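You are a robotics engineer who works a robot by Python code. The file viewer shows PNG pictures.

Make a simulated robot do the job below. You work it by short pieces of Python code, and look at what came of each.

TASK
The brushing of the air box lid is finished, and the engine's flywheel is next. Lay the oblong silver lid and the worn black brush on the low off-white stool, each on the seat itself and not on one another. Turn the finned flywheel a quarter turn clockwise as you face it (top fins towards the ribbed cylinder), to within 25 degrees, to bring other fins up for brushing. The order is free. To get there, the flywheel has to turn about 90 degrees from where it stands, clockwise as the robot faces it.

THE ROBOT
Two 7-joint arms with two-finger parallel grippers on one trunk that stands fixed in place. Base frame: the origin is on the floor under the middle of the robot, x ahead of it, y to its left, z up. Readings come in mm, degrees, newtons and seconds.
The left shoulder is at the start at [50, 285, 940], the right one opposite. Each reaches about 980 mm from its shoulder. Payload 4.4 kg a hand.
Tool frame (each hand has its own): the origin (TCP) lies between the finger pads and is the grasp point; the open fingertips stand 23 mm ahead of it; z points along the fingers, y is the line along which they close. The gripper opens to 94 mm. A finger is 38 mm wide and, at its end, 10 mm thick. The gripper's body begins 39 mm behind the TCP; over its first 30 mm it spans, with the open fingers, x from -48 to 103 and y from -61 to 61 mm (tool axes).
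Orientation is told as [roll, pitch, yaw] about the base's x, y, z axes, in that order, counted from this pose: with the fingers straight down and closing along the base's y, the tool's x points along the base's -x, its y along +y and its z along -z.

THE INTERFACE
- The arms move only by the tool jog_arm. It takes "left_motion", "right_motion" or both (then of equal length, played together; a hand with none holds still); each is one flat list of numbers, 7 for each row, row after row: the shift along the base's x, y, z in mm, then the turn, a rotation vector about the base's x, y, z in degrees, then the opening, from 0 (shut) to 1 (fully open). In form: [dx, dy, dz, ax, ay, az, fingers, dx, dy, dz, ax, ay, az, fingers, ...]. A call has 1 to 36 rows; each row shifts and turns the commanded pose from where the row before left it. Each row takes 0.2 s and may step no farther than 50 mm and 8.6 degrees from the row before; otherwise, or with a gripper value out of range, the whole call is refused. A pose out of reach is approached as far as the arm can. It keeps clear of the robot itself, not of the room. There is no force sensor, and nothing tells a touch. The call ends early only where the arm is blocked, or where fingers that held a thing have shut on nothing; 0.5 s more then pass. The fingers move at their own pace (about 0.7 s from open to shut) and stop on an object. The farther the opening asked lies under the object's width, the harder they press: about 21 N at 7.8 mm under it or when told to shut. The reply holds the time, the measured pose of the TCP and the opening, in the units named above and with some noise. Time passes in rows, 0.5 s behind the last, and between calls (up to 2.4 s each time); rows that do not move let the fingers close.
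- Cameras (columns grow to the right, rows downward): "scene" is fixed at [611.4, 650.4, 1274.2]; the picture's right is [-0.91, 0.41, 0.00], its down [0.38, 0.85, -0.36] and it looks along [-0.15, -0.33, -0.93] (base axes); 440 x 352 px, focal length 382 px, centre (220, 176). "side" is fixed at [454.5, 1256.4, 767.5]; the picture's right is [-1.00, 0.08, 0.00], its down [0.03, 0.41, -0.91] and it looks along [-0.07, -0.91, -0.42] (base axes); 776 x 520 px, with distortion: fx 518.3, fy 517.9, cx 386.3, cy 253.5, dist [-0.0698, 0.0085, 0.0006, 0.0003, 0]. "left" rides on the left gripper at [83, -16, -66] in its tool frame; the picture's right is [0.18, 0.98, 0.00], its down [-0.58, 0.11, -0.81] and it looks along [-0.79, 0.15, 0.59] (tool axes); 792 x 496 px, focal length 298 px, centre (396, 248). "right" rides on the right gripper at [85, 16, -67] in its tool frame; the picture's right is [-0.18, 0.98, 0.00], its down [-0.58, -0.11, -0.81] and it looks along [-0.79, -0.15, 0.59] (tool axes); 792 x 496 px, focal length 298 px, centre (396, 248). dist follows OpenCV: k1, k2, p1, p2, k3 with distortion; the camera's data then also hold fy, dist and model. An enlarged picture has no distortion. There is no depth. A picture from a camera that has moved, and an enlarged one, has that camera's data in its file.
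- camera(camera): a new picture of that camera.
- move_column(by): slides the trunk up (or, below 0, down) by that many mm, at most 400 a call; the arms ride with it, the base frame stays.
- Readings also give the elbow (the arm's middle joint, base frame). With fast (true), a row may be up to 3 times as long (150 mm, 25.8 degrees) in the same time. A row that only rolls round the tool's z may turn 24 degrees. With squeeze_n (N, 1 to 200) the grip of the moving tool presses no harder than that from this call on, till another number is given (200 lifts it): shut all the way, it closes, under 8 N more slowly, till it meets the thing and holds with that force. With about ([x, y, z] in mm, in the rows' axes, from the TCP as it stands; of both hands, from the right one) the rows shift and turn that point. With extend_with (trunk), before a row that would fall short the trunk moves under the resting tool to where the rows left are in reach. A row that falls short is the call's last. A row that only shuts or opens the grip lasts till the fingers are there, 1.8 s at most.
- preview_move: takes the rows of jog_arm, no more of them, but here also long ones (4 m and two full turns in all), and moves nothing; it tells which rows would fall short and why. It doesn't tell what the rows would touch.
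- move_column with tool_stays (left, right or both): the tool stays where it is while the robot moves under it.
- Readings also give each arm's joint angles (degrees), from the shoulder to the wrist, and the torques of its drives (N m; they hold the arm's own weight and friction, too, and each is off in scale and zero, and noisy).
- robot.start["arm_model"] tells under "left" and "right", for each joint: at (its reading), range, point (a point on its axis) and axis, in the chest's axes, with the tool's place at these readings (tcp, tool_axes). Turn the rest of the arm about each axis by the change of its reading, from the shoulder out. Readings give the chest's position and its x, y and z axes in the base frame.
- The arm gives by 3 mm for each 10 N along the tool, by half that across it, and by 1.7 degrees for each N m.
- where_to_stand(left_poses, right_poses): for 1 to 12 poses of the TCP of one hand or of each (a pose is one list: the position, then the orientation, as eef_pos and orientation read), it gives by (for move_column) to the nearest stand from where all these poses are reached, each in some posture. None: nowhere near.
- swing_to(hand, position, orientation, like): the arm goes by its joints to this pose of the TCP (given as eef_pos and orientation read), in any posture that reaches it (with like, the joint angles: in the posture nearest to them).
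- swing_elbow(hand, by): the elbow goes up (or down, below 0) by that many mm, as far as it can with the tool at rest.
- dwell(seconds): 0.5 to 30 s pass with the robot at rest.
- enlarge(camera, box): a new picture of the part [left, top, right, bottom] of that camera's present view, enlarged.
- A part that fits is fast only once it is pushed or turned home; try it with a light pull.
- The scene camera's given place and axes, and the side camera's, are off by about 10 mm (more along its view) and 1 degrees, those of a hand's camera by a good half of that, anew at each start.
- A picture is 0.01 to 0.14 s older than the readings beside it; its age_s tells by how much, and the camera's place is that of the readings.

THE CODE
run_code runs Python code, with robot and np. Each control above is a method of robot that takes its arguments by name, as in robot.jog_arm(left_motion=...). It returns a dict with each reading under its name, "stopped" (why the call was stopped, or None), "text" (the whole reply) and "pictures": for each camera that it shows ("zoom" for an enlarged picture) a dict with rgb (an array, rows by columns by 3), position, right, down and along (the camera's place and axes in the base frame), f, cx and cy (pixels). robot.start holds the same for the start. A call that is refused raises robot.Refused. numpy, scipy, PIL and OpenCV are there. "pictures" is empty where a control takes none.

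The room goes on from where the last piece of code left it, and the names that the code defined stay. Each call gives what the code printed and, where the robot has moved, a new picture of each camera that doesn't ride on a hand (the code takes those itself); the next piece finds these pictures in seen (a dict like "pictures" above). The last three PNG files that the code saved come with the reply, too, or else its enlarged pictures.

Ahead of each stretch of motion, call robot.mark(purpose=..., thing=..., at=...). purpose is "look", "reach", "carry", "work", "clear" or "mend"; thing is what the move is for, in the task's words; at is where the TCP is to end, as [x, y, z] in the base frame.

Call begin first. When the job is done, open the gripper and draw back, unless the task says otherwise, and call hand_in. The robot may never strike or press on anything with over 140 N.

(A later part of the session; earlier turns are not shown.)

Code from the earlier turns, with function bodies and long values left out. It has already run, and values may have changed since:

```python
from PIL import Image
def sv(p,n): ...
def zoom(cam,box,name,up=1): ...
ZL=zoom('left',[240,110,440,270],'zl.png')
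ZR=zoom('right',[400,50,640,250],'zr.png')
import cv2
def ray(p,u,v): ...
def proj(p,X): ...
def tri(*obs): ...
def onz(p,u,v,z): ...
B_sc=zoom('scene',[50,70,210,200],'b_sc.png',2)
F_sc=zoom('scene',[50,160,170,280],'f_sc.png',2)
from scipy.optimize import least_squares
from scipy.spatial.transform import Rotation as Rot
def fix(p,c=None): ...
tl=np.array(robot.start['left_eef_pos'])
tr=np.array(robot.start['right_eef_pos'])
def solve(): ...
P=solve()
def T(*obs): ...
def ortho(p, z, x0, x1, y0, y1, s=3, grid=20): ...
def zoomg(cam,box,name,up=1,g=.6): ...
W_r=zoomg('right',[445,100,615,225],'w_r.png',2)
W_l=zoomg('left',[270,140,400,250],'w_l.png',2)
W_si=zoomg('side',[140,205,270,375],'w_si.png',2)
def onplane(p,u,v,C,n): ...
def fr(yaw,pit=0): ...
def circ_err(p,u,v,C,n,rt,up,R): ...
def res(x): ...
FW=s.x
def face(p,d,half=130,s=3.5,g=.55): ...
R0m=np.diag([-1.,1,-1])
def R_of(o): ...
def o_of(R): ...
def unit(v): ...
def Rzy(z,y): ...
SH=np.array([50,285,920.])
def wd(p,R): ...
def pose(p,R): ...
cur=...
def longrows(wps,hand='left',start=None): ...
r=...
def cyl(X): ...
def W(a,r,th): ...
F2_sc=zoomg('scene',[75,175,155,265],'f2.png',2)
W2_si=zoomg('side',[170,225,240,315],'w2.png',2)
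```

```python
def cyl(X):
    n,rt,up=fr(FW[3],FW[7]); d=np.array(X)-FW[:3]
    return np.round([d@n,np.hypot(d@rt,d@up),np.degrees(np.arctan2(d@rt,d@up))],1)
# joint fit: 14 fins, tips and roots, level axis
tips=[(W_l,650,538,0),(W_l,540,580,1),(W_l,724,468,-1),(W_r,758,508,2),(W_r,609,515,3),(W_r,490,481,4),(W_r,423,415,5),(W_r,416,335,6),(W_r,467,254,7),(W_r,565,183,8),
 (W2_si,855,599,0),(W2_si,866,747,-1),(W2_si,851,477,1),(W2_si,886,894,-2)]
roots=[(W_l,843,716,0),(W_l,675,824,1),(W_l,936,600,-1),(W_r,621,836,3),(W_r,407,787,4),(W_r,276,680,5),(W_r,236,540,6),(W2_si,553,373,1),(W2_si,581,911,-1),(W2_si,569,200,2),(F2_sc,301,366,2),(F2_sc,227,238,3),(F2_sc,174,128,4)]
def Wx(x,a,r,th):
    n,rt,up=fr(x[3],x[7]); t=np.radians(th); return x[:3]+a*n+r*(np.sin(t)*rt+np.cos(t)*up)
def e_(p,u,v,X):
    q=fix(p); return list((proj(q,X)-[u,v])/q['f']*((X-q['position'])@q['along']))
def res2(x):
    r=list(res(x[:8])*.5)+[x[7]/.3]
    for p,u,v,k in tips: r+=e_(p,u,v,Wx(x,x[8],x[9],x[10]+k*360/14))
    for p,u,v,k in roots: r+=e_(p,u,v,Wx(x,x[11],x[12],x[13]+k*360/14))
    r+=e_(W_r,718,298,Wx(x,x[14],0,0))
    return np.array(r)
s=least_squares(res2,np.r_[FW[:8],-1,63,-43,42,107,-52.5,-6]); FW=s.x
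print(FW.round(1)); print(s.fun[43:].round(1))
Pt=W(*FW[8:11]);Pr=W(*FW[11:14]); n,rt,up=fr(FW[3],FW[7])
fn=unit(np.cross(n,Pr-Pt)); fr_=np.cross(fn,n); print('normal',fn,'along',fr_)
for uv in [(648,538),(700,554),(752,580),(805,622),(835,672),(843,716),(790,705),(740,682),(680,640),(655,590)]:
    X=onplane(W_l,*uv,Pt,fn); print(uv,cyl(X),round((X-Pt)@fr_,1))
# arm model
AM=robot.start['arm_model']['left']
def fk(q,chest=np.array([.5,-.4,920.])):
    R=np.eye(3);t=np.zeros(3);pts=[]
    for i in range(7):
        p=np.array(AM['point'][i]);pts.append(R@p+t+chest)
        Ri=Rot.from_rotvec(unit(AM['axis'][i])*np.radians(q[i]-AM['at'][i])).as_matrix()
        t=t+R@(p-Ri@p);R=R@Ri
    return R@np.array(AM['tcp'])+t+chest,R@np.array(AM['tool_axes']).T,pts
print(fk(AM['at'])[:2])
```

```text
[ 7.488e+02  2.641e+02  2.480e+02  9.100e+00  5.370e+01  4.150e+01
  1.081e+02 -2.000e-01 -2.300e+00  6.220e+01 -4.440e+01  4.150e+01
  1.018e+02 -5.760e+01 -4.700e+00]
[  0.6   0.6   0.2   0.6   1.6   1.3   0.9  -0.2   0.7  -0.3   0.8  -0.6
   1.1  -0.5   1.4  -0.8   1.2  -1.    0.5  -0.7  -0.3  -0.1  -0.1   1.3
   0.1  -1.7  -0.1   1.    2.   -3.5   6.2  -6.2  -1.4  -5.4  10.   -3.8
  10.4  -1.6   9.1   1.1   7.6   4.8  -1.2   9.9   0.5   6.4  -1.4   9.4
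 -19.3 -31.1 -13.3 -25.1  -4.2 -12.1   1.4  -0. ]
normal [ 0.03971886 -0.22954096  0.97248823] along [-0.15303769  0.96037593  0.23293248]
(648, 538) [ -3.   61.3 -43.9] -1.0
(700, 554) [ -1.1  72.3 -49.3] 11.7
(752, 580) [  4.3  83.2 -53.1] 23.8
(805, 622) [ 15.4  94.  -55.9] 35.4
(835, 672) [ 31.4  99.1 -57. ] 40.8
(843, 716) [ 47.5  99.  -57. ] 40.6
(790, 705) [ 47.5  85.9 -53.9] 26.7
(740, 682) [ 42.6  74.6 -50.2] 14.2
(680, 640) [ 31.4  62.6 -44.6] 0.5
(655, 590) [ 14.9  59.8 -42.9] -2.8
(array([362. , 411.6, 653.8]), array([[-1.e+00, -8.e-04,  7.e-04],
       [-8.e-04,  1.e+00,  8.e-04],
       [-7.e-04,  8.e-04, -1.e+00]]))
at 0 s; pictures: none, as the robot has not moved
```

```python
roots=roots[:-3]+[(F2_sc,301,366,1),(F2_sc,227,238,2),(F2_sc,174,128,3)]
tips+= [(F2_sc,366,186,2),(F2_sc,404,254,1),(F2_sc,445,322,0)]
s=least_squares(res2,FW); FW=s.x
np.set_printoptions(suppress=True,linewidth=160)
print(FW.round(1)); print(s.fun.round(1))
Pt=W(*FW[8:11]);Pr=W(*FW[11:14]); n,rt,up=fr(FW[3],FW[7])
fn=unit(np.cross(n,Pr-Pt)); fr_=np.cross(fn,n); print('normal',fn,'along',fr_)
for uv in [(648,538),(700,554),(752,580),(805,622),(835,672),(843,716),(790,705),(740,682),(680,640),(655,590)]:
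    X=onplane(W_l,*uv,Pt,fn); print(uv,cyl(X),round((X-Pt)@fr_,1))
Rk=Rot.from_rotvec(n*np.radians(2*360/14)).as_matrix()
for uv in [(569,200),(683,190),(760,214),(822,260),(853,325),(862,396)]:
    X=onplane(W2_si,*uv,FW[:3]+Rk@(Pt-FW[:3]),Rk@fn); print(uv,cyl(X))
print('mark',cyl(T((W_l,940,541),(W2_si,613,985))[0]))
print('cowl',[ (cyl(X),e) for X,e in [T((W_si,758,60),(B_sc,76,421),(ZR,153,420))]])
```

```text
[749.  262.6 248.1   9.2  53.8  41.8 107.8  -0.1  -1.9  61.5 -44.6  40.2 107.5 -53.6  -5.2]
[-0.1  0.2  0.  -0.3  0.   0.6  0.2 -0.1 -0.1 -0.2 -0.2  0.1 -0.1  0.  -0.1  0.1  0.  -0.2  0.3  0.7 -0.3 -0.1 -0.   0.4  0.2  0.2 -0.1 -0.3  0.2 -0.5  0.3
  0.  -0.7  0.2  0.3 -0.4  0.1 -0.1  0.2  0.1  0.  -0.  -0.3 -1.1  0.3 -1.2  0.2 -0.4  1.1 -0.5 -0.  -0.4 -0.  -0.  -0.   0.3  0.3  0.5  0.3  0.   0.3 -0.9
  0.8 -0.3 -0.3 -0.1  0.7  0.  -1.6 -0.2  0.1  1.1  0.7  1.2  0.6  1.5  0.4 -0.2  2.4 -0.5 -0.6  0.6 -0.5 -0.3 -0.2 -0.8 -0.9 -0.9 -0.9  0.5  0.5 -0.4 -0.2
  0.5  0.6  0.1  0.2  0.5  0.9  0.3  0.8  0.1  1.1 -0.2  0. ]
normal [ 0.06873488 -0.41569551  0.90690284] along [-0.14487167  0.89525789  0.42133777]
(648, 538) [ -2.7  62.3 -44.9] 0.9
(700, 554) [ -4.1  76.4 -48.8] 15.7
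(752, 580) [ -1.8  89.8 -51.3] 29.6
(805, 622) [  6.1 102.6 -53. ] 42.8
(835, 672) [ 20.3 108.5 -53.7] 48.8
(843, 716) [ 36.1 108.3 -53.7] 48.6
(790, 705) [ 39.9  92.9 -51.7] 32.8
(740, 682) [ 38.6  79.2 -49.3] 18.6
(680, 640) [ 31.2  63.9 -45.5] 2.6
(655, 590) [ 15.6  60.4 -44.3] -1.2
(569, 200) [ 40.3 107.9  -2.2]
(683, 190) [ 21.2 108.   -2.2]
(760, 214) [  9.2 101.5  -1.4]
(822, 260) [ 0.3 90.5  0.1]
(853, 325) [-2.9 75.9  2.8]
(862, 396) [-2.1 60.4  7.2]
mark [ 37.1 104.5 -87.5]
cowl [(array([ 28.4, 208. ,  61.8]), [2.1, 0.6, 1.8])]
at 0 s; pictures: none, as the robot has not moved
```

```python
C=FW[:3].copy()
def finpose(beta=28,a=20,s=25):
    b=np.radians(beta); z=np.cos(b)*n-np.sin(b)*fr_
    R=Rzy(z,-fn)
    tip=Pt+n*(a-FW[8])+fr_*s
    return tip-23*z,R
def turned(p,R,deg):
    Q=Rot.from_rotvec(n*np.radians(deg)).as_matrix(); return C+Q@(p-C),Q@R
pF,RF=finpose()
print(pF,o_of(RF),RF.round(2))
for d in (0,30,60,90): p,R=turned(pF,RF,d); print(d,p.round(),o_of(R).round(),round(wd(p,R)),cyl(p))
robot.mark(purpose='reach',thing='finned flywheel',at=[float(v) for v in pF])
r=robot.move_column(by=-19); print(r['text'])
def sync(r):
    for h in('left','right'): cur[h]=(np.array(r[h+'_eef_pos'],float),R_of(r[h+'_orientation']))
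sync(r); last=r
wps=[(pF-50*RF[:,2],RF,.22),(pF,RF,.22)]+[(*turned(pF,RF,d),0) for d in range(10,101,10)]
print(robot.preview_move(left_motion=longrows(wps))['text'])
```

```text
[736.62092739 337.19892285 306.88587332] [-77.62592591 -21.80215618  68.81824438] [[-0.34 -0.07  0.94]
 [-0.87  0.42 -0.28]
 [-0.37 -0.91 -0.2 ]]
0 [737. 337. 307.] [-78. -22.  69.] 795 [ -0.3  95.8 -52.1]
30 [743. 298. 337.] [-56. -46.  56.] 754 [ -0.3  95.8 -22.1]
60 [751. 250. 343.] [-11. -62.  19.] 752 [-0.3 95.8  7.9]
90 [758. 204. 324.] [ 45. -53. -29.] 790 [-0.3 95.8 37.9]
clock: 1.0
left_eef_pos: [360.9, 412.3, 653.8]
left_orientation: [0.1, 0.1, 0.0]
left_grip_width: 94.3
left_joint angles: [0.3, 73.4, -12.0, 134.9, 70.0, -93.7, 46.1]
left_joint torques: [8.01, 16.98, 7.1, 3.66, -0.03, 0.01, -0.02]
left_elbow: [70.8, 682.9, 797.7]
right_eef_pos: [502.2, 97.1, 601.5]
right_orientation: [0.1, 0.0, 0.0]
right_grip_width: 94.0
right_joint angles: [66.5, 4.4, -85.2, 89.1, -113.5, 92.2, -96.8]
right_joint torques: [25.72, -2.58, 10.83, 4.55, -0.03, -0.04, -0.31]
right_elbow: [438.4, -297.1, 756.9]
trunk travel left (down, up): [0.0, 563.0]
chest position: [0.8, -0.4, 922.0]
chest axes: [[1.0, 0.0, -0.0001], [0.0, 1.0, 0.0], [0.0001, 0.0, 1.0]]
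every row is in reach
at 1 s; pictures: scene, side
```

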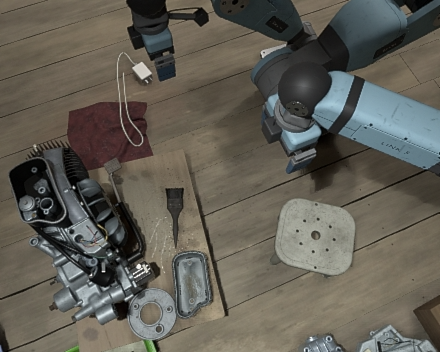

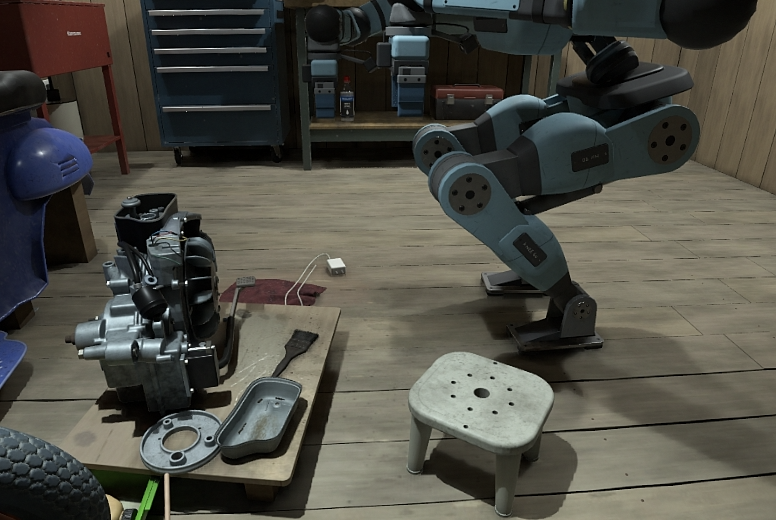

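```python
SH=np.array([50.5,284.6,921.])
from scipy.spatial.transform import Slerp
from math import comb
def Rz(d): return Rot.from_euler('z',d,degrees=True).as_matrix()
def tilt_frame(az,alpha,gamma):
    u=np.array([np.cos(np.radians(az)),np.sin(np.radians(az)),0]); w=np.array([u[1],-u[0],0]); a,g=np.radians([alpha,gamma])
    y=np.cos(a)*w+np.array([0,0,np.sin(a)]); z0=np.sin(a)*w-np.array([0,0,np.cos(a)])
    return Rzy(np.cos(g)*z0+np.sin(g)*u,y)
bu=unit((P['btip']-P['rivet'])*[1,1,0]); baz=np.degrees(np.arctan2(bu[1],bu[0])); print('brush az',baz)
RB=tilt_frame(baz-3,5.5,11); tipB=np.r_[P['rivet'][:2],99.5]; pB=tipB-23*RB[:,2]; print(pB,o_of(RB),wd(pB,RB))
RL=tilt_frame(77,11,20); tipL=np.array([571,513,112.]); pL=tipL-23*RL[:,2]; print(pL,o_of(RL),wd(pL,RL))
ST=P['st_c'].copy(); n2=np.array([np.cos(np.radians(54)),np.sin(np.radians(54)),0]); n1=Rz(90)@n2
bc=P['rivet']+bu*42  # middle of brush length
QB=Rz(144-baz); tB=ST+n2*52+n1*6; 
pB2=tB+QB@(pB-bc); pB2[2]=pB[2]+78; RB2=QB@RB
lc=np.array([620,518,92.]); QL=Rz(144-75); pL2=ST-n2*42+QL@(pL-lc); RL2=QL@RL
print(pB2,pL2,wd(pB2,RB2),wd(pL2,RL2))
pE,RE=turned(pF,RF,90)
U=np.array([0,0,1.])
wps=[(pF-50*RF[:,2],RF,.22),(pF,RF,.22)]+[(*turned(pF,RF,d),0) for d in range(15,91,15)]+[(pE-60*RE[:,2],RE,.22),(pB+U*70,RB,.7),(pB,RB,.7),(pB+U*130,RB,0),(pB2+U*60,RB2,0),(pB2,RB2,0),(pB2+U*60,RB2,.7),(pL-60*RL[:,2],RL,.3),(pL,RL,.3),(pL+U*130,RL,0),(pL2+U*60,RL2,0),(pL2,RL2,0),(pL2+U*150,RL2,.5)]
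print(robot.preview_move(left_motion=longrows(wps))['text'])
def ik(q,p,R):
    q=np.array(q,float)
    for it in range(30):
        p0,Ra,_=fk(q); e=np.r_[(p-p0)/300,Rot.from_matrix(R@Ra.T).as_rotvec()]
        if np.abs(e).max()<1e-4: break
        J=np.zeros((6,7))
        for i in range(7):
            q2=q.copy();q2[i]+=.01;p1,R1,_=fk(q2);J[:,i]=np.r_[(p1-p0)/300,Rot.from_matrix(R1@Ra.T).as_rotvec()]/np.radians(.01)
        q+=np.degrees(J.T@np.linalg.solve(J@J.T+1e-4*np.eye(6),e))
    return q
q=np.array(last['left_joint angles']);p0,Ra=cur['left']
for p,R,g in wps:
    sl=Slerp([0,1],Rot.from_matrix([Ra,R]))
    for t in np.linspace(0,1,9)[1:]: q=ik(q,p0+(p-p0)*t,sl(t).as_matrix())
    print(p.round(),q.round(),fk(q)[2][3].round()); p0,Ra=p,R
```

```text
brush az 70.26998491026535
[578.35095867 273.42675932 121.97348323] [   5.60229291   10.94873112 -111.662688  ] 814.5772591749499
[565.21218563 506.26283864 133.21583987] [ 11.68709738  19.61731635 -99.027256  ] 813.9198501598062
[295.49631301 563.34001515 199.97348323] [200.39450484 457.54117825 210.76956589] 667.2334737861618 600.5328010770088
every row is in reach
[690. 351. 317.] [ 16.   7.   5.  51. 117. -27. -51.] [182. 338. 524.]
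[737. 337. 307.] [ 26.   4.  10.  34. 119. -31. -62.] [251. 321. 552.]
[739. 320. 324.] [ 22.   6.  -2.  46. 109. -16. -54.] [226. 330. 541.]
[743. 298. 337.] [ 29.  22. -47.  52. 121.  11. -37.] [256. 428. 582.]
[747. 274. 343.] [ 36.  24. -64.  54. 144.  25. -59.] [289. 436. 609.]
[751. 250. 343.] [ 40.  21. -71.  53. 152.  36. -75.] [311. 414. 617.]
[755. 226. 336.] [ 42.  15. -75.  48. 154.  44. -86.] [329. 377. 619.]
[758. 204. 324.] [ 44.   8. -78.  38. 153.  50. -95.] [342. 325. 620.]
[708. 184. 349.] [  40.   15.  -78.   57.  155.   61. -100.] [320. 375. 610.]
[578. 273. 192.] [  56.   17. -128.   50.  248.   35. -229.] [380. 393. 683.]
[578. 273. 122.] [  43.    6. -121.   21.  262.   30. -253.] [330. 314. 608.]
[578. 273. 252.] [  64.   22. -130.   64.  245.   39. -222.] [401. 427. 736.]
[295. 563. 260.] [  54.   63. -127.   88.  230.   36. -160.] [211. 650. 788.]
[295. 563. 200.] [  48.   55. -127.   77.  232.   31. -159.] [230. 620. 741.]
[295. 563. 260.] [  54.   63. -127.   88.  230.   36. -160.] [211. 650. 788.]
[550. 489. 189.] [  56.   30. -137.   51.  233.   26. -208.] [351. 484. 703.]
[565. 506. 133.] [  43.   21. -129.   21.  263.   20. -242.] [315. 418. 622.]
[565. 506. 263.] [  68.   36. -142.   64.  233.   29. -206.] [367. 521. 775.]
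[200. 458. 271.] [  50.   56. -130.  103.  217.   57. -129.] [231. 626. 753.]
[200. 458. 211.] [  45.   50. -130.   92.  218.   52. -129.] [241. 596. 711.]
[200. 458. 361.] [  58.   66. -131.  117.  218.   65. -133.] [199. 663. 813.]
at 1 s; pictures: scene, side
```

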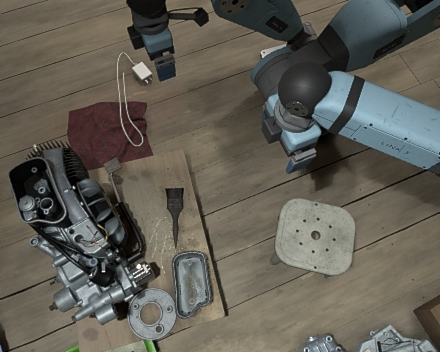

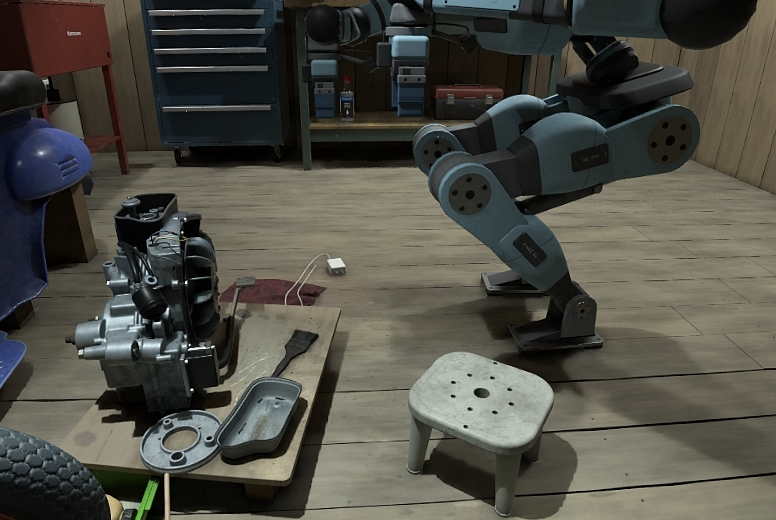

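```python
grip={'left':1.,'right':1.}
def ease(N):
    v=np.minimum(1,np.minimum(np.arange(N)+.6,N-np.arange(N)-.4)/max(1,min(3.,N/3))); return np.cumsum(v)/v.sum()
def curve(ctrl,Ra,Rb,g0,g1,N,rot=(0,1),gs=(0,1)):
    ctrl=np.array(ctrl,float);m=len(ctrl)-1;t=np.linspace(0,1,400)
    B=sum(comb(m,i)*np.outer(t**i*(1-t)**(m-i),ctrl[i]) for i in range(m+1))
    L=np.r_[0,np.cumsum(np.linalg.norm(np.diff(B,axis=0),axis=1))]+1e-9*t;L/=L[-1]
    sl=Slerp([0,1],Rot.from_matrix([Ra,Rb]));out=[]
    for e in ease(N):
        p=np.array([np.interp(e,L,B[:,k]) for k in range(3)])
        a=np.clip((e-rot[0])/(rot[1]-rot[0]),0,1); b=np.clip((e-gs[0])/(gs[1]-gs[0]),0,1)
        if rot!=(0,1): a=.5*a+.5*(3*a*a-2*a**3)
        out.append((p,sl(min(1,a)).as_matrix(),g0+(g1-g0)*b))
    return out
def steps(w,h='left'):
    a=np.array(longrows(w,h)).reshape(-1,7); return len(a),np.linalg.norm(a[:,:3],axis=1).max().round(1),np.linalg.norm(a[:,3:6],axis=1).max().round(1)
def go(left=None,right=None,**kw):
    global last
    args={h+'_motion':longrows(w,h) for h,w in(('left',left),('right',right)) if w}
    pv=robot.preview_move(**args)['text']
    if 'every row is in reach' not in pv: print('NOT MOVED:',pv); return None
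    r=robot.jog_arm(**args,**kw); last=r
    for h,w in(('left',left),('right',right)):
        if w:
            cur[h]=(np.array(w[-1][0]),w[-1][1]); grip[h]=w[-1][2]
            print(h,'cmd',cur[h][0].round(1),'err',(np.array(r[h+'_eef_pos'])-cur[h][0]).round(1),np.degrees(Rot.from_matrix(R_of(r[h+'_orientation'])@cur[h][1].T).as_rotvec()).round(1),'w',r[h+'_grip_width'])
    print('stopped',r['stopped'],'q',r['left_joint angles'],'tq',r['left_joint torques'],'elbow',r['left_elbow'],'chest',r['chest position'])
    if r['stopped']: print(r['text']); sync(r)
    return r
pre=pF-48*RF[:,2]; p0,Ra=cur['left']
wl=curve([p0,pre-110*RF[:,2],pre],Ra,RF,1,21/94,17,gs=(.2,.8)); 
p1,R1=cur['right']; wr=curve([p1,[480,-100,630]],R1,R1,1,1,11); wr+=[wr[-1]]*6
print(steps(wl),steps(wr,'right'))
robot.mark(purpose='reach',thing='finned flywheel',at=[float(v) for v in pF])
r=go(wl,wr)
def handpic(name,cam='left',g=.6):
    p=robot.camera(camera=cam)['pictures'][cam]; p['cam']=cam
    Image.fromarray((255*(np.asarray(p['rgb'])/255.)**g).astype(np.uint8)).save(name); return p
H1=handpic('h1.png')
H1s=zoomg('side',[160,205,300,325],'h1s.png',2)
H1c=zoomg('scene',[75,165,195,275],'h1c.png',2)
```

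```text
(17, np.float64(34.0), np.float64(6.4)) (17, np.float64(24.4), np.float64(0.0))
left cmd [691.5 350.6 316.4] err [ 1.2 -0.5  2.5] [ 0.1 -0.  -0. ] w 21.4
right cmd [ 480. -100.  630.] err [-1.3  1.  -0.6] [0. 0. 0.] w 94.0
stopped None q [30.3, 30.8, -64.6, 50.0, 62.1, 26.7, 62.0] tq [21.05, 8.29, 5.6, 5.2, 0.03, 0.85, -0.04] elbow [242.2, 484.9, 604.9] chest [0.5, 0.5, 922.0]
h1s.png {'f': 4420.6, 'cx': 2125.1, 'cy': 420.5} (1038, 1552, 3)
h1c.png {'f': 2446.0, 'cx': 984.5, 'cy': 70.9} (704, 880, 3)
at 5 s; pictures: scene, side, h1.png, h1s.png, h1c.png
```

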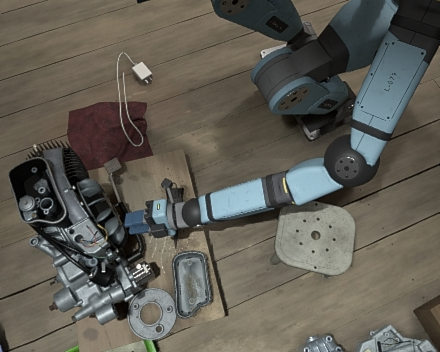

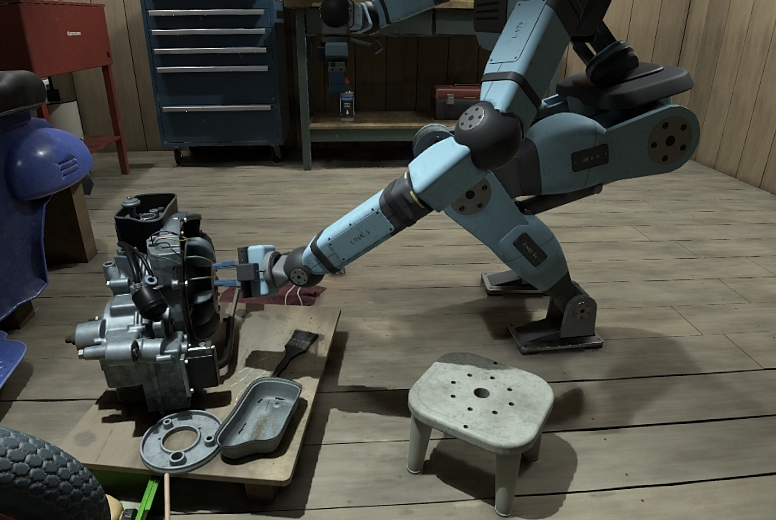

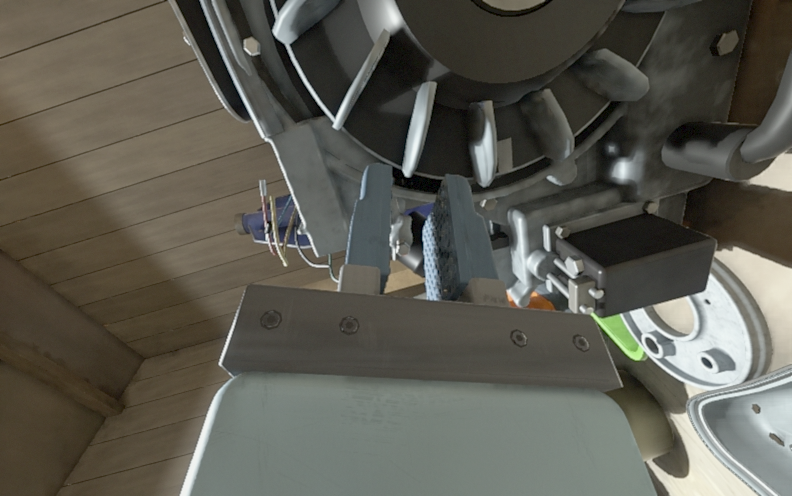

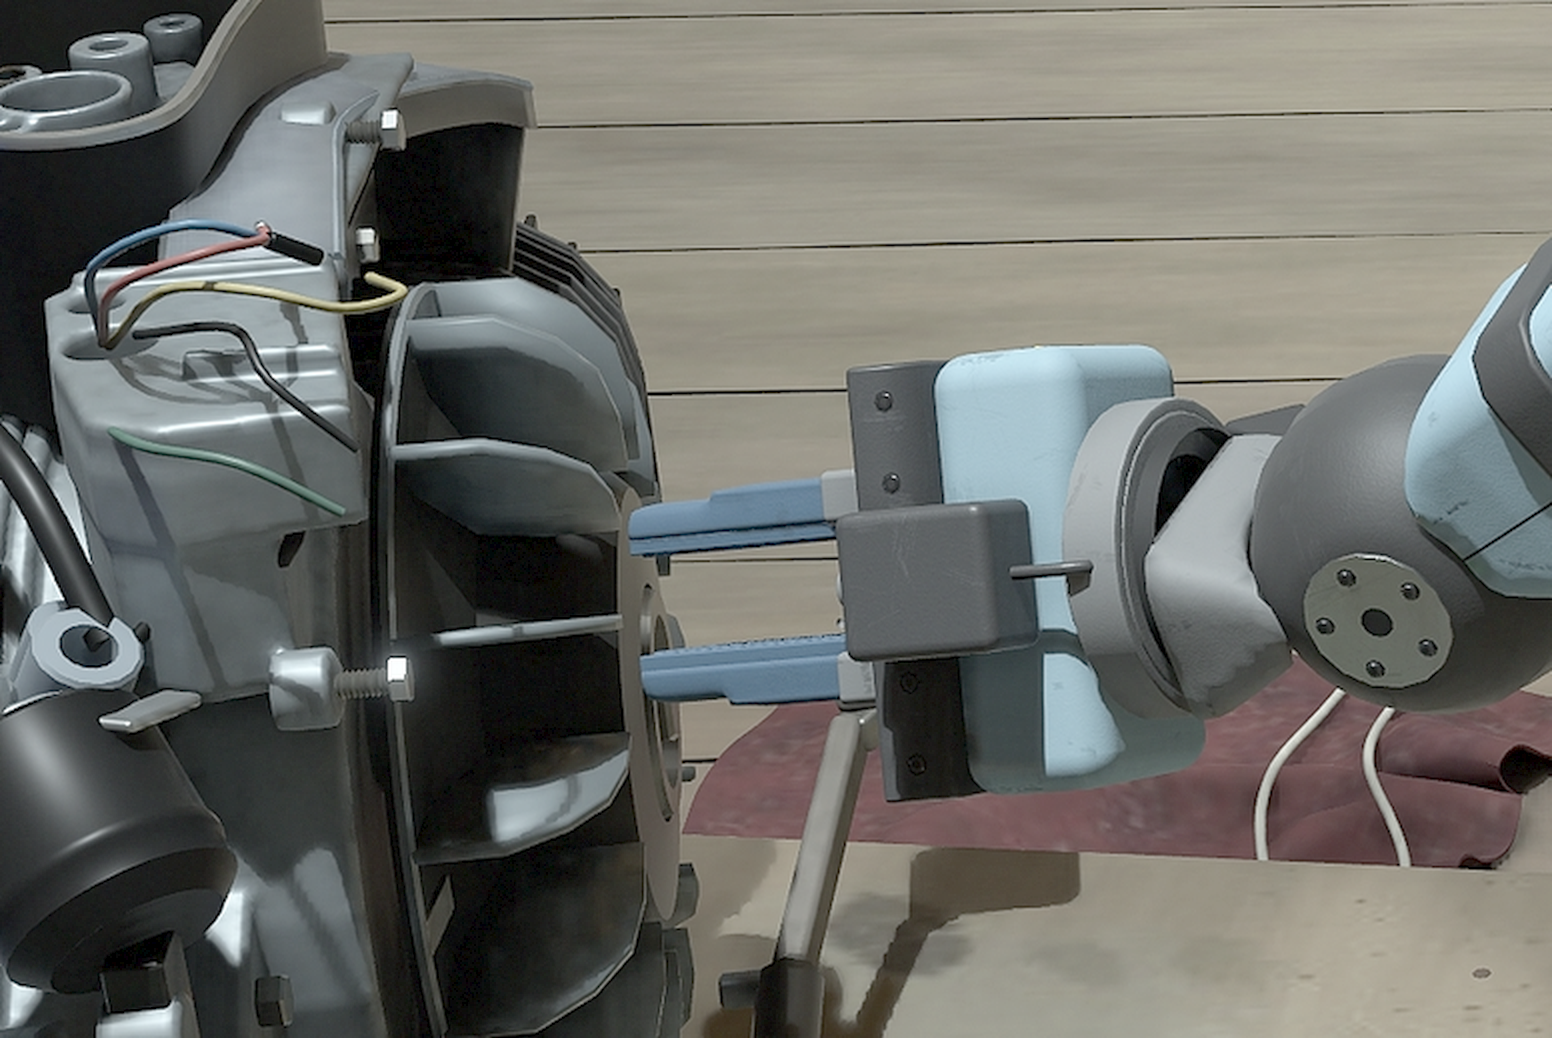

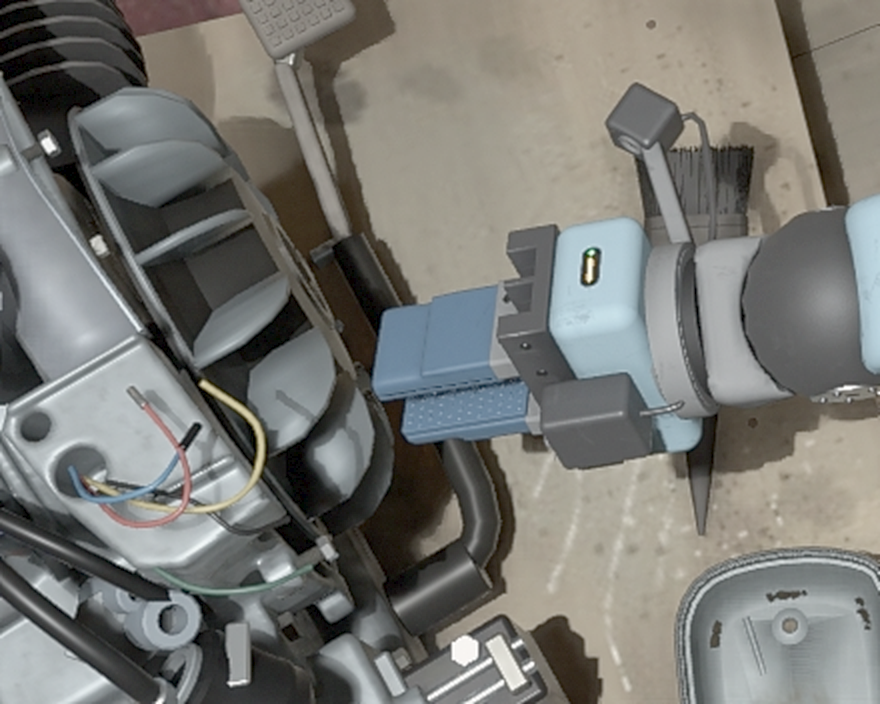

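```python
H1z=zoomg('left',[230,0,680,290],'h1z.png',2)
def overlay(p,pts,name,g=.6,lines=()):
    im=(255*(np.asarray(p['rgb'])/255.)**g).astype(np.uint8).copy(); q=fix(p)
    for X in pts:
        u,v=proj(q,X); cv2.circle(im,(int(round(u)),int(round(v))),4,(255,0,0),1)
    for L in lines:
        cv2.polylines(im,[np.round(proj(q,np.array(L))).astype(np.int32)],True,(0,255,0),1)
    Image.fromarray(im).save(name)
def fingers(p,R,w):
    return [[p+R@[x,s*y,23] for x,y in((19,w/2),(19,w/2+10),(-19,w/2+10),(-19,w/2))] for s in(-1,1)]
pm=np.array(last['left_eef_pos']);Rm=R_of(last['left_orientation'])
pts=[W(FW[8],FW[9],FW[10]+k*360/14) for k in range(-3,4)]+[W(FW[11],FW[12],FW[13]+k*360/14) for k in range(-3,4)]+[P['hex'],P['pa'],P['pb'],P['pc']]
overlay(H1z,pts,'h1z.png',lines=fingers(pm,Rm,21.4));overlay(H1s,pts,'h1s.png',lines=fingers(pm,Rm,21.4));overlay(H1c,pts,'h1c.png',lines=fingers(pm,Rm,21.4))
print(pm,H1['position'],H1z['position'],pm+Rm@[83,-16,-66])
```

```text
h1z.png {'f': 1017.8, 'cx': 590.7, 'cy': 848.9} (992, 1584, 3)
[692.7 350.1 318.9] [604.2 291.8 314.8] [604.2 291.8 314.8] [603.93707804 290.00679431 315.59087384]
at 5 s; pictures: h1z.png, h1s.png, h1c.png
```

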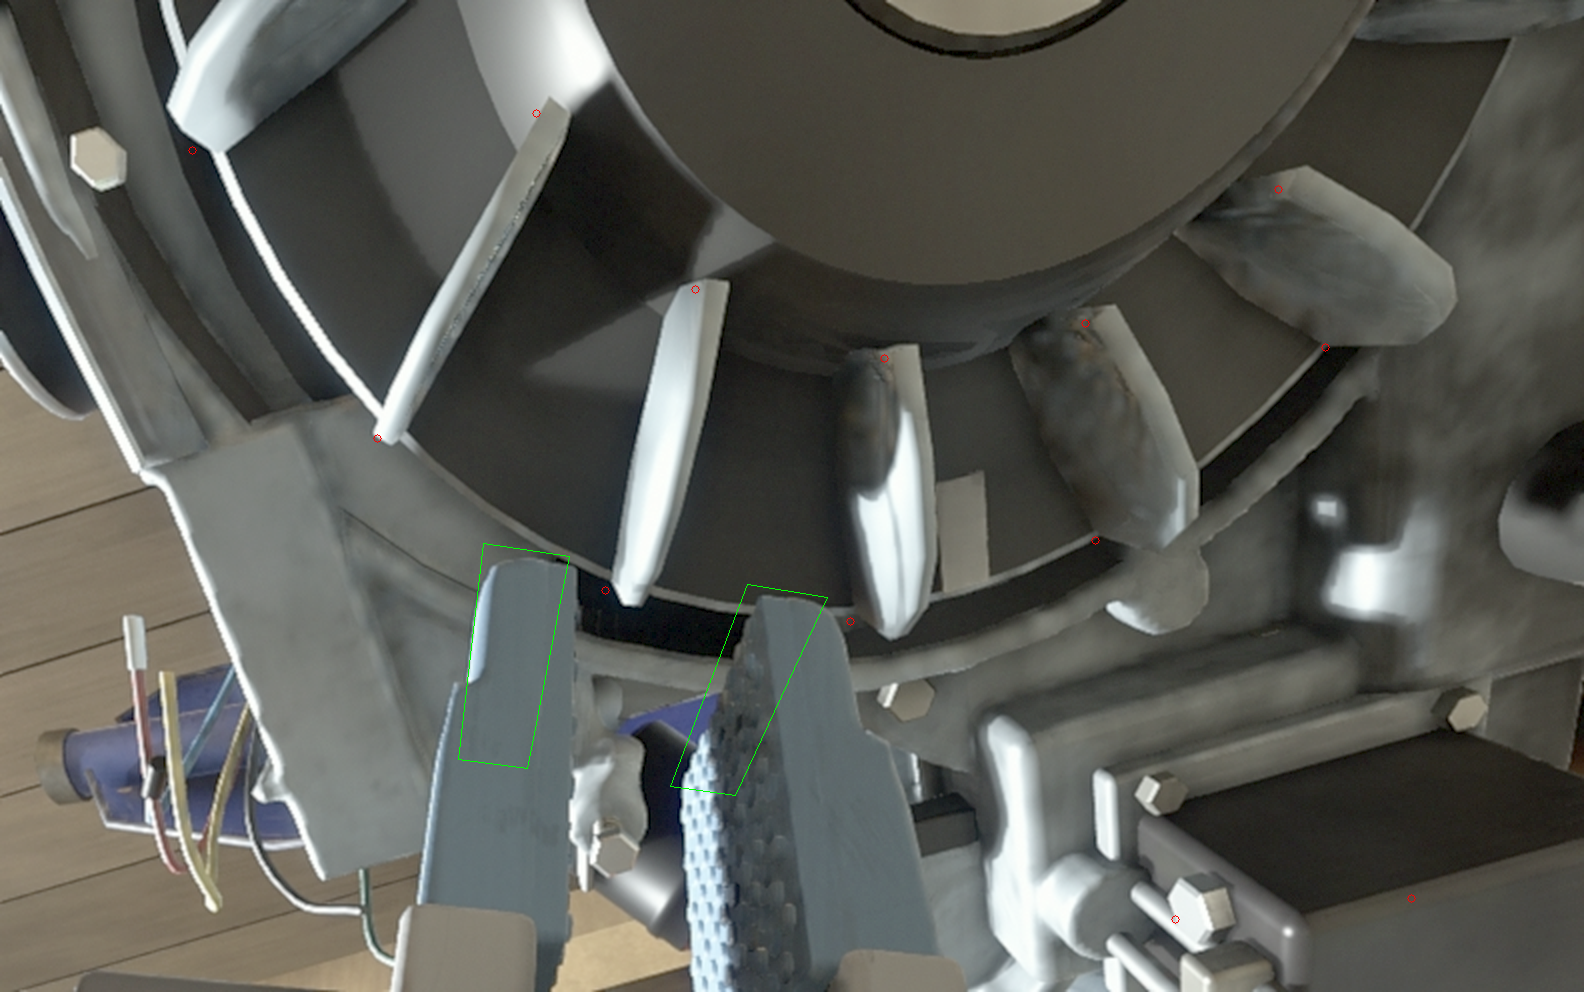

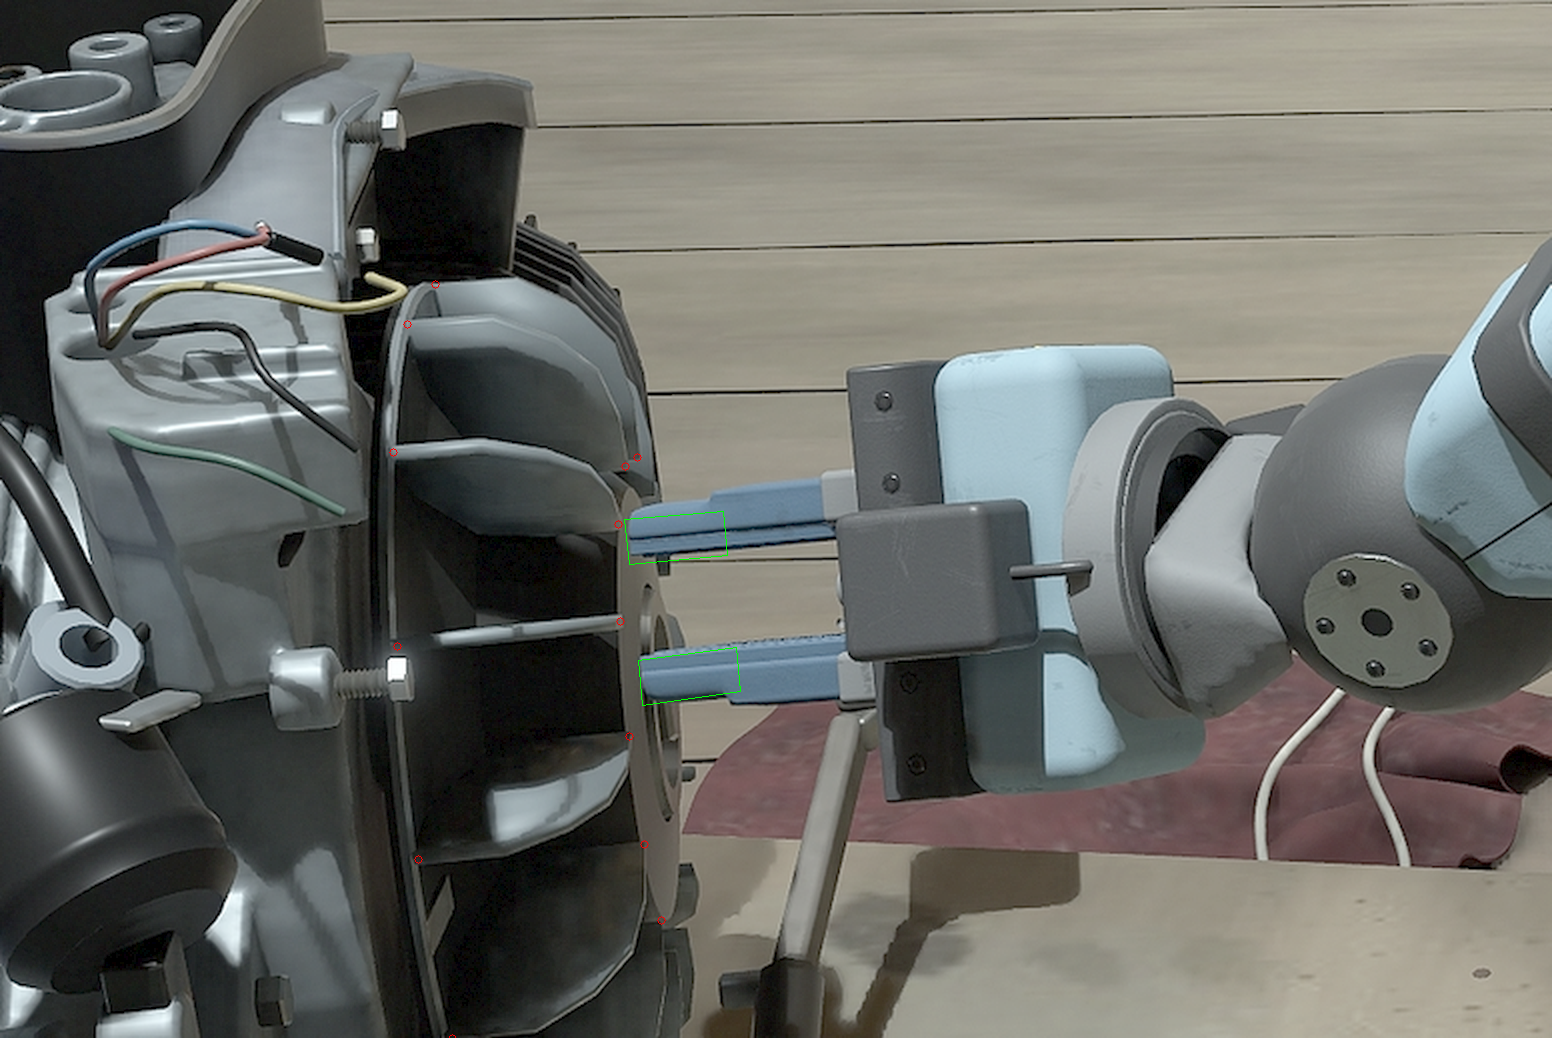

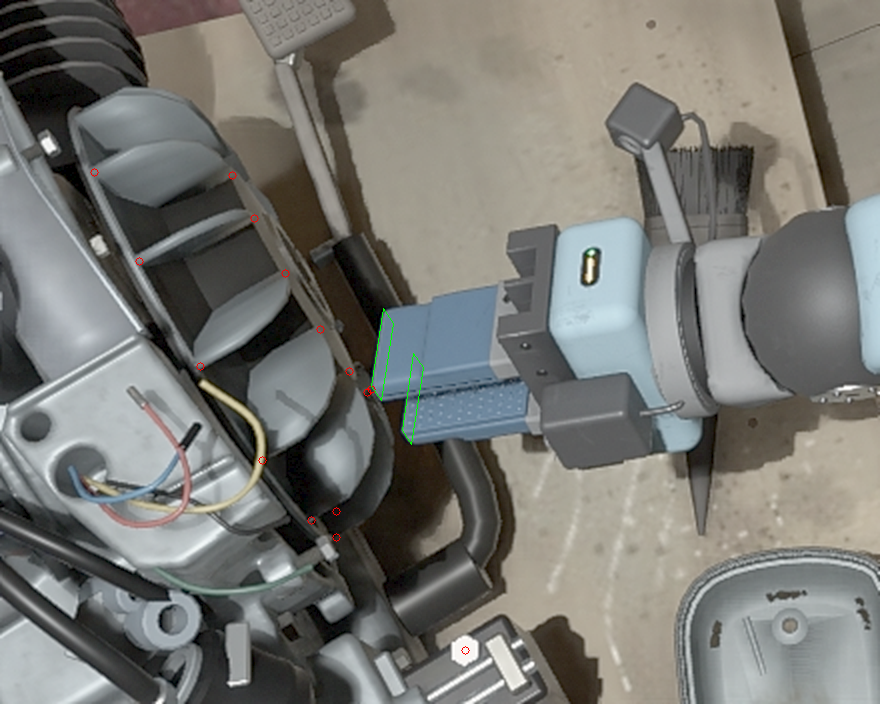

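```python
OFF=np.array([0,.5,-3.7])
p0,Ra=cur['left']
wl=curve([p0,pF+OFF-28*RF[:,2],pF+OFF],Ra,RF,21/94,21/94,6)+[(pF+OFF,RF,0)]
r=go(wl)
H2=handpic('h2.png')
H2s=zoomg('side',[160,205,300,325],'h2s.png',1)
H2c=zoomg('scene',[75,165,195,275],'h2c.png',2)
```

```text
left cmd [736.6 337.7 303.2] err [ 1.3 -1.7  1.2] [-0.1 -0.  -0. ] w 2.7
stopped None q [37.5, 22.0, -71.8, 32.3, 56.2, 30.9, 74.4] tq [23.3, 6.21, 3.17, 2.62, -0.04, 0.82, -0.17] elbow [296.6, 421.9, 611.0] chest [0.5, 0.5, 922.0]
h2s.png {'f': 2210.3, 'cx': 1062.3, 'cy': 210.0} (519, 776, 3)
h2c.png {'f': 2446.0, 'cx': 984.5, 'cy': 70.9} (704, 880, 3)
at 7 s; pictures: scene, side, h2.png, h2s.png, h2c.png
```

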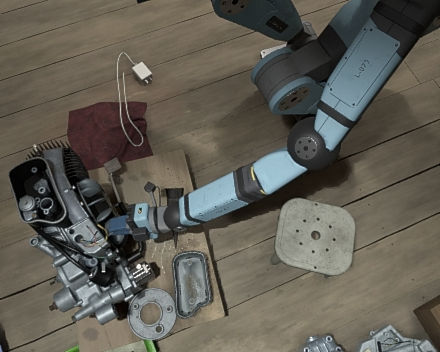

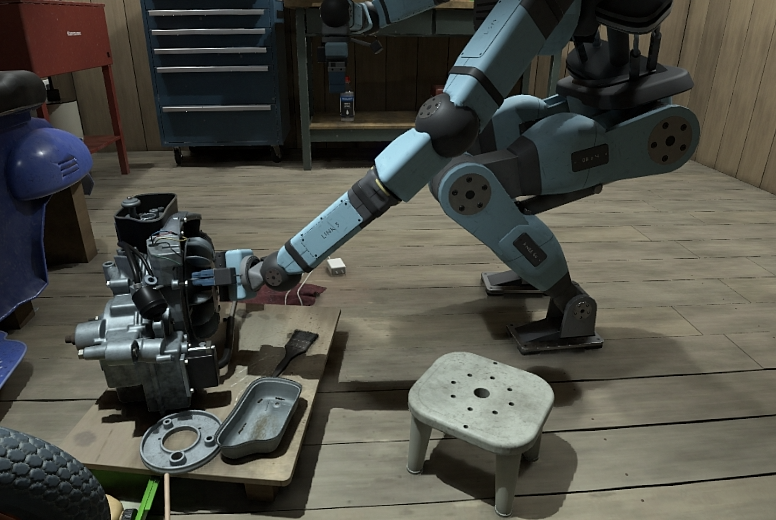

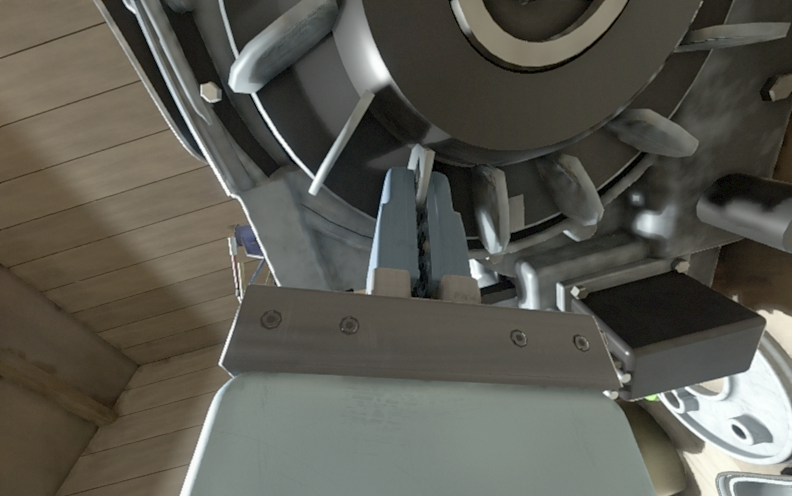

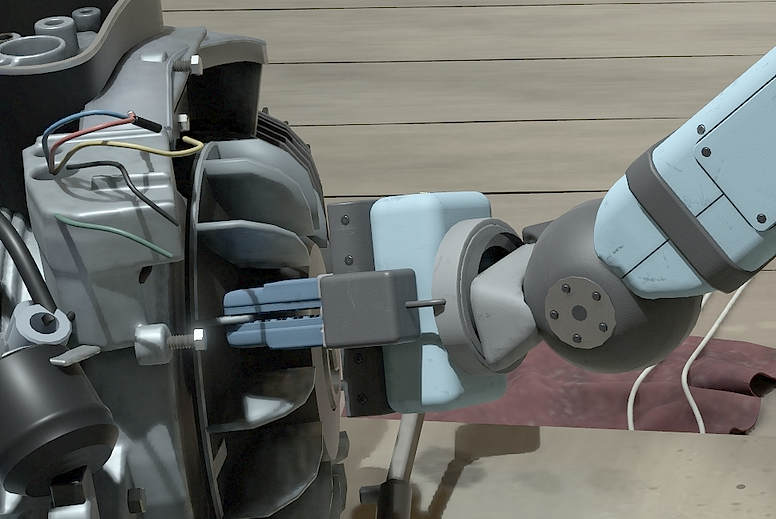

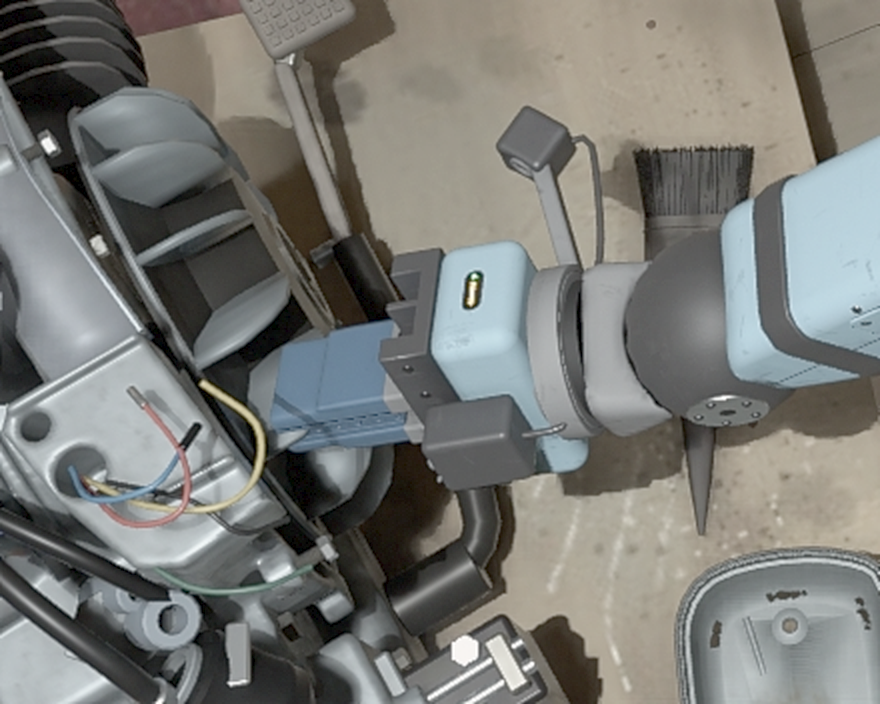

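```python
wl=[(turned(pF,RF,90*e)[0]+OFF,turned(pF,RF,90*e)[1],0) for e in ease(20)]
print(steps(wl))
robot.mark(purpose='work',thing='finned flywheel',at=[float(v) for v in wl[-1][0]])
r=go(wl)
H3=handpic('h3.png')
H3s=zoomg('side',[160,205,300,325],'h3s.png',1)
H3c=zoomg('scene',[75,165,195,275],'h3c.png',2)
```

```text
(20, np.float64(8.7), np.float64(5.2))
left cmd [758.2 205.  320. ] err [ 0.7 -1.2  1.5] [-0.6 -0.5 -0.2] w 3.2
stopped None q [33.6, 1.7, -40.8, 36.4, -55.7, -40.7, 73.8] tq [22.56, 1.28, 2.17, 6.87, -0.57, -1.01, -0.43] elbow [292.1, 285.7, 578.9] chest [0.4, 0.5, 921.7]
h3s.png {'f': 2210.3, 'cx': 1062.3, 'cy': 210.0} (519, 776, 3)
h3c.png {'f': 2446.0, 'cx': 984.5, 'cy': 70.9} (704, 880, 3)
at 13 s; pictures: scene, side, h3.png, h3s.png, h3c.png
```

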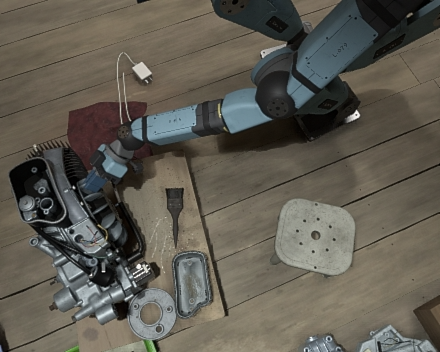

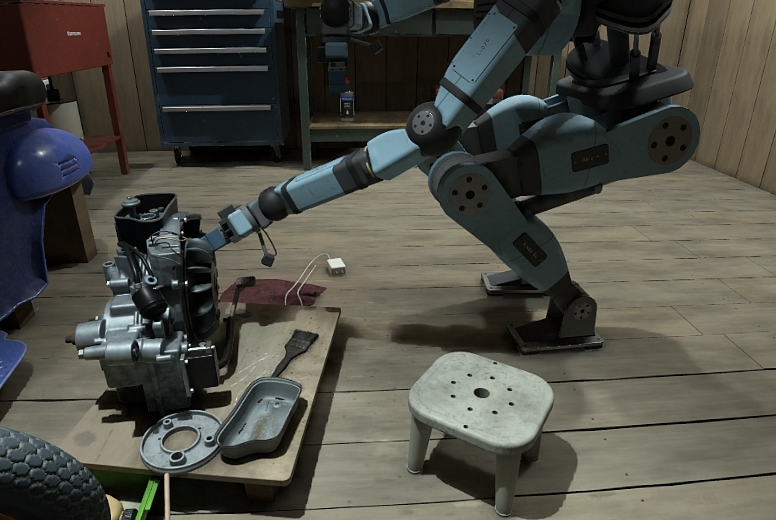

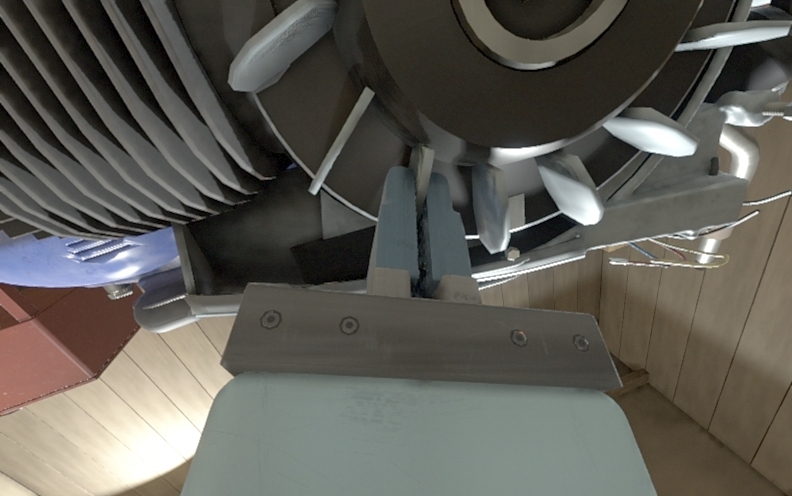

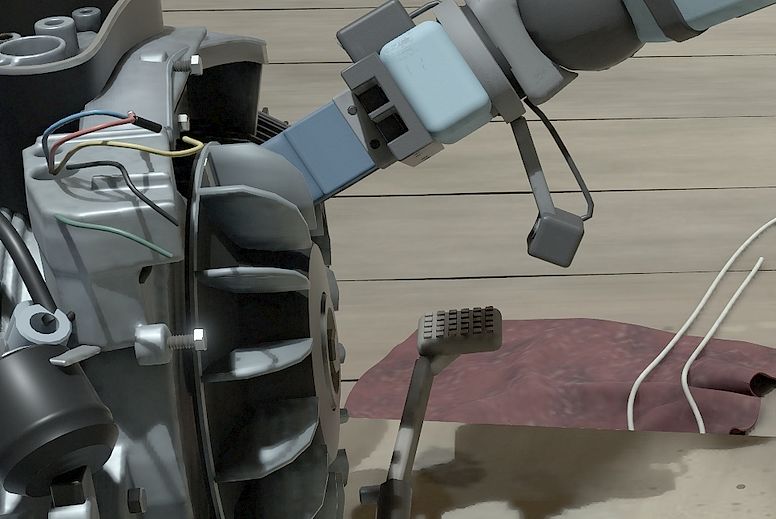

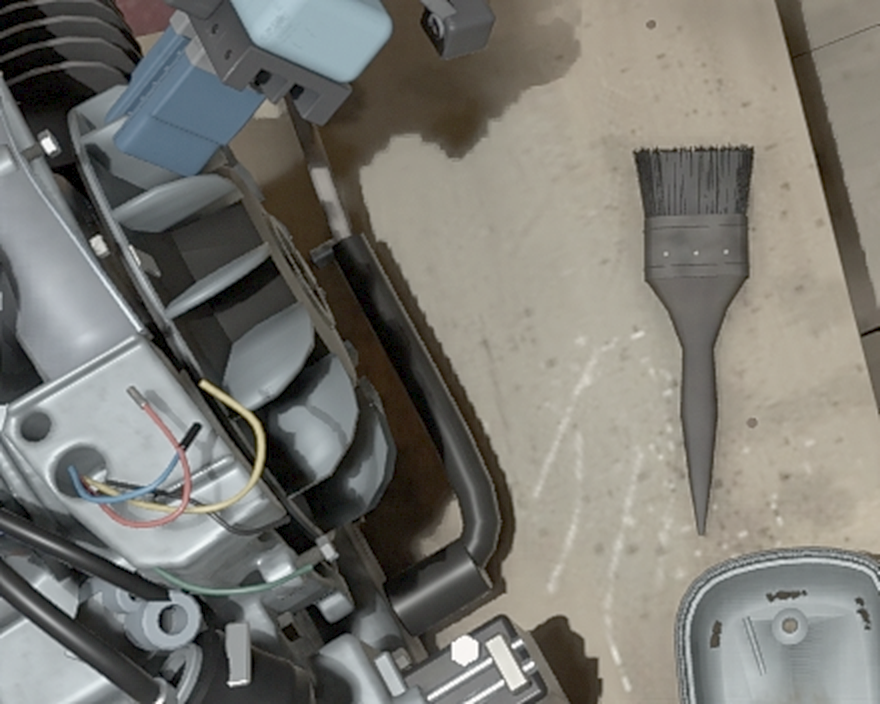

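```python
p0,Ra=cur['left']
out=p0-45*Ra[:,2]
w1=[(p0,Ra,20/94)]+[(p0-d*Ra[:,2],Ra,20/94) for d in (6,20,42)]
preB=pB-45*RB[:,2]
N=17
def curve2(ctrl,Ra,Rb,g0,g1,es,rot=(0,1),gs=(0,1)):
    ctrl=np.array(ctrl,float);m=len(ctrl)-1;t=np.linspace(0,1,400)
    B=sum(comb(m,i)*np.outer(t**i*(1-t)**(m-i),ctrl[i]) for i in range(m+1))
    L=np.r_[0,np.cumsum(np.linalg.norm(np.diff(B,axis=0),axis=1))]+1e-9*t;L/=L[-1]
    sl=Slerp([0,1],Rot.from_matrix([Ra,Rb]));o=[]
    for e in es:
        a=np.clip((e-rot[0])/(rot[1]-rot[0]),0,1); b=np.clip((e-gs[0])/(gs[1]-gs[0]),0,1); a=.5*a+.5*(3*a*a-2*a**3)
        o.append((np.array([np.interp(e,L,B[:,k]) for k in range(3)]),sl(min(1,a)).as_matrix(),g0+(g1-g0)*b))
    return o
v=np.minimum(1,(N-np.arange(N)-.4)/3); es=np.cumsum(v)/v.sum()
a=w1[-1][0]
w2=curve2([a,a-70*Ra[:,2],preB-70*RB[:,2],preB],Ra,RB,20/94,64/94,es,gs=(.15,.8))
print(steps(w1+w2))
rest=[(pB,RB,.7),(pB+U*130,RB,0),(pB2+U*60,RB2,0),(pB2,RB2,0),(pB2+U*60,RB2,.7),(pL-60*RL[:,2],RL,.3),(pL,RL,.3),(pL+U*130,RL,0),(pL2+U*60,RL2,0),(pL2,RL2,0)]
print(robot.preview_move(left_motion=longrows(w1+w2+rest))['text'])
for dz in (3,6,9): print(dz,robot.preview_move(left_motion=longrows(w1+w2+[(pB-U*dz,RB,.7)]))['text'])
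```

```text
(21, np.float64(22.0), np.float64(9.4))
every row is in reach
3 every row is in reach
6 every row is in reach
9 every row is in reach
at 13 s; pictures: scene, side
```

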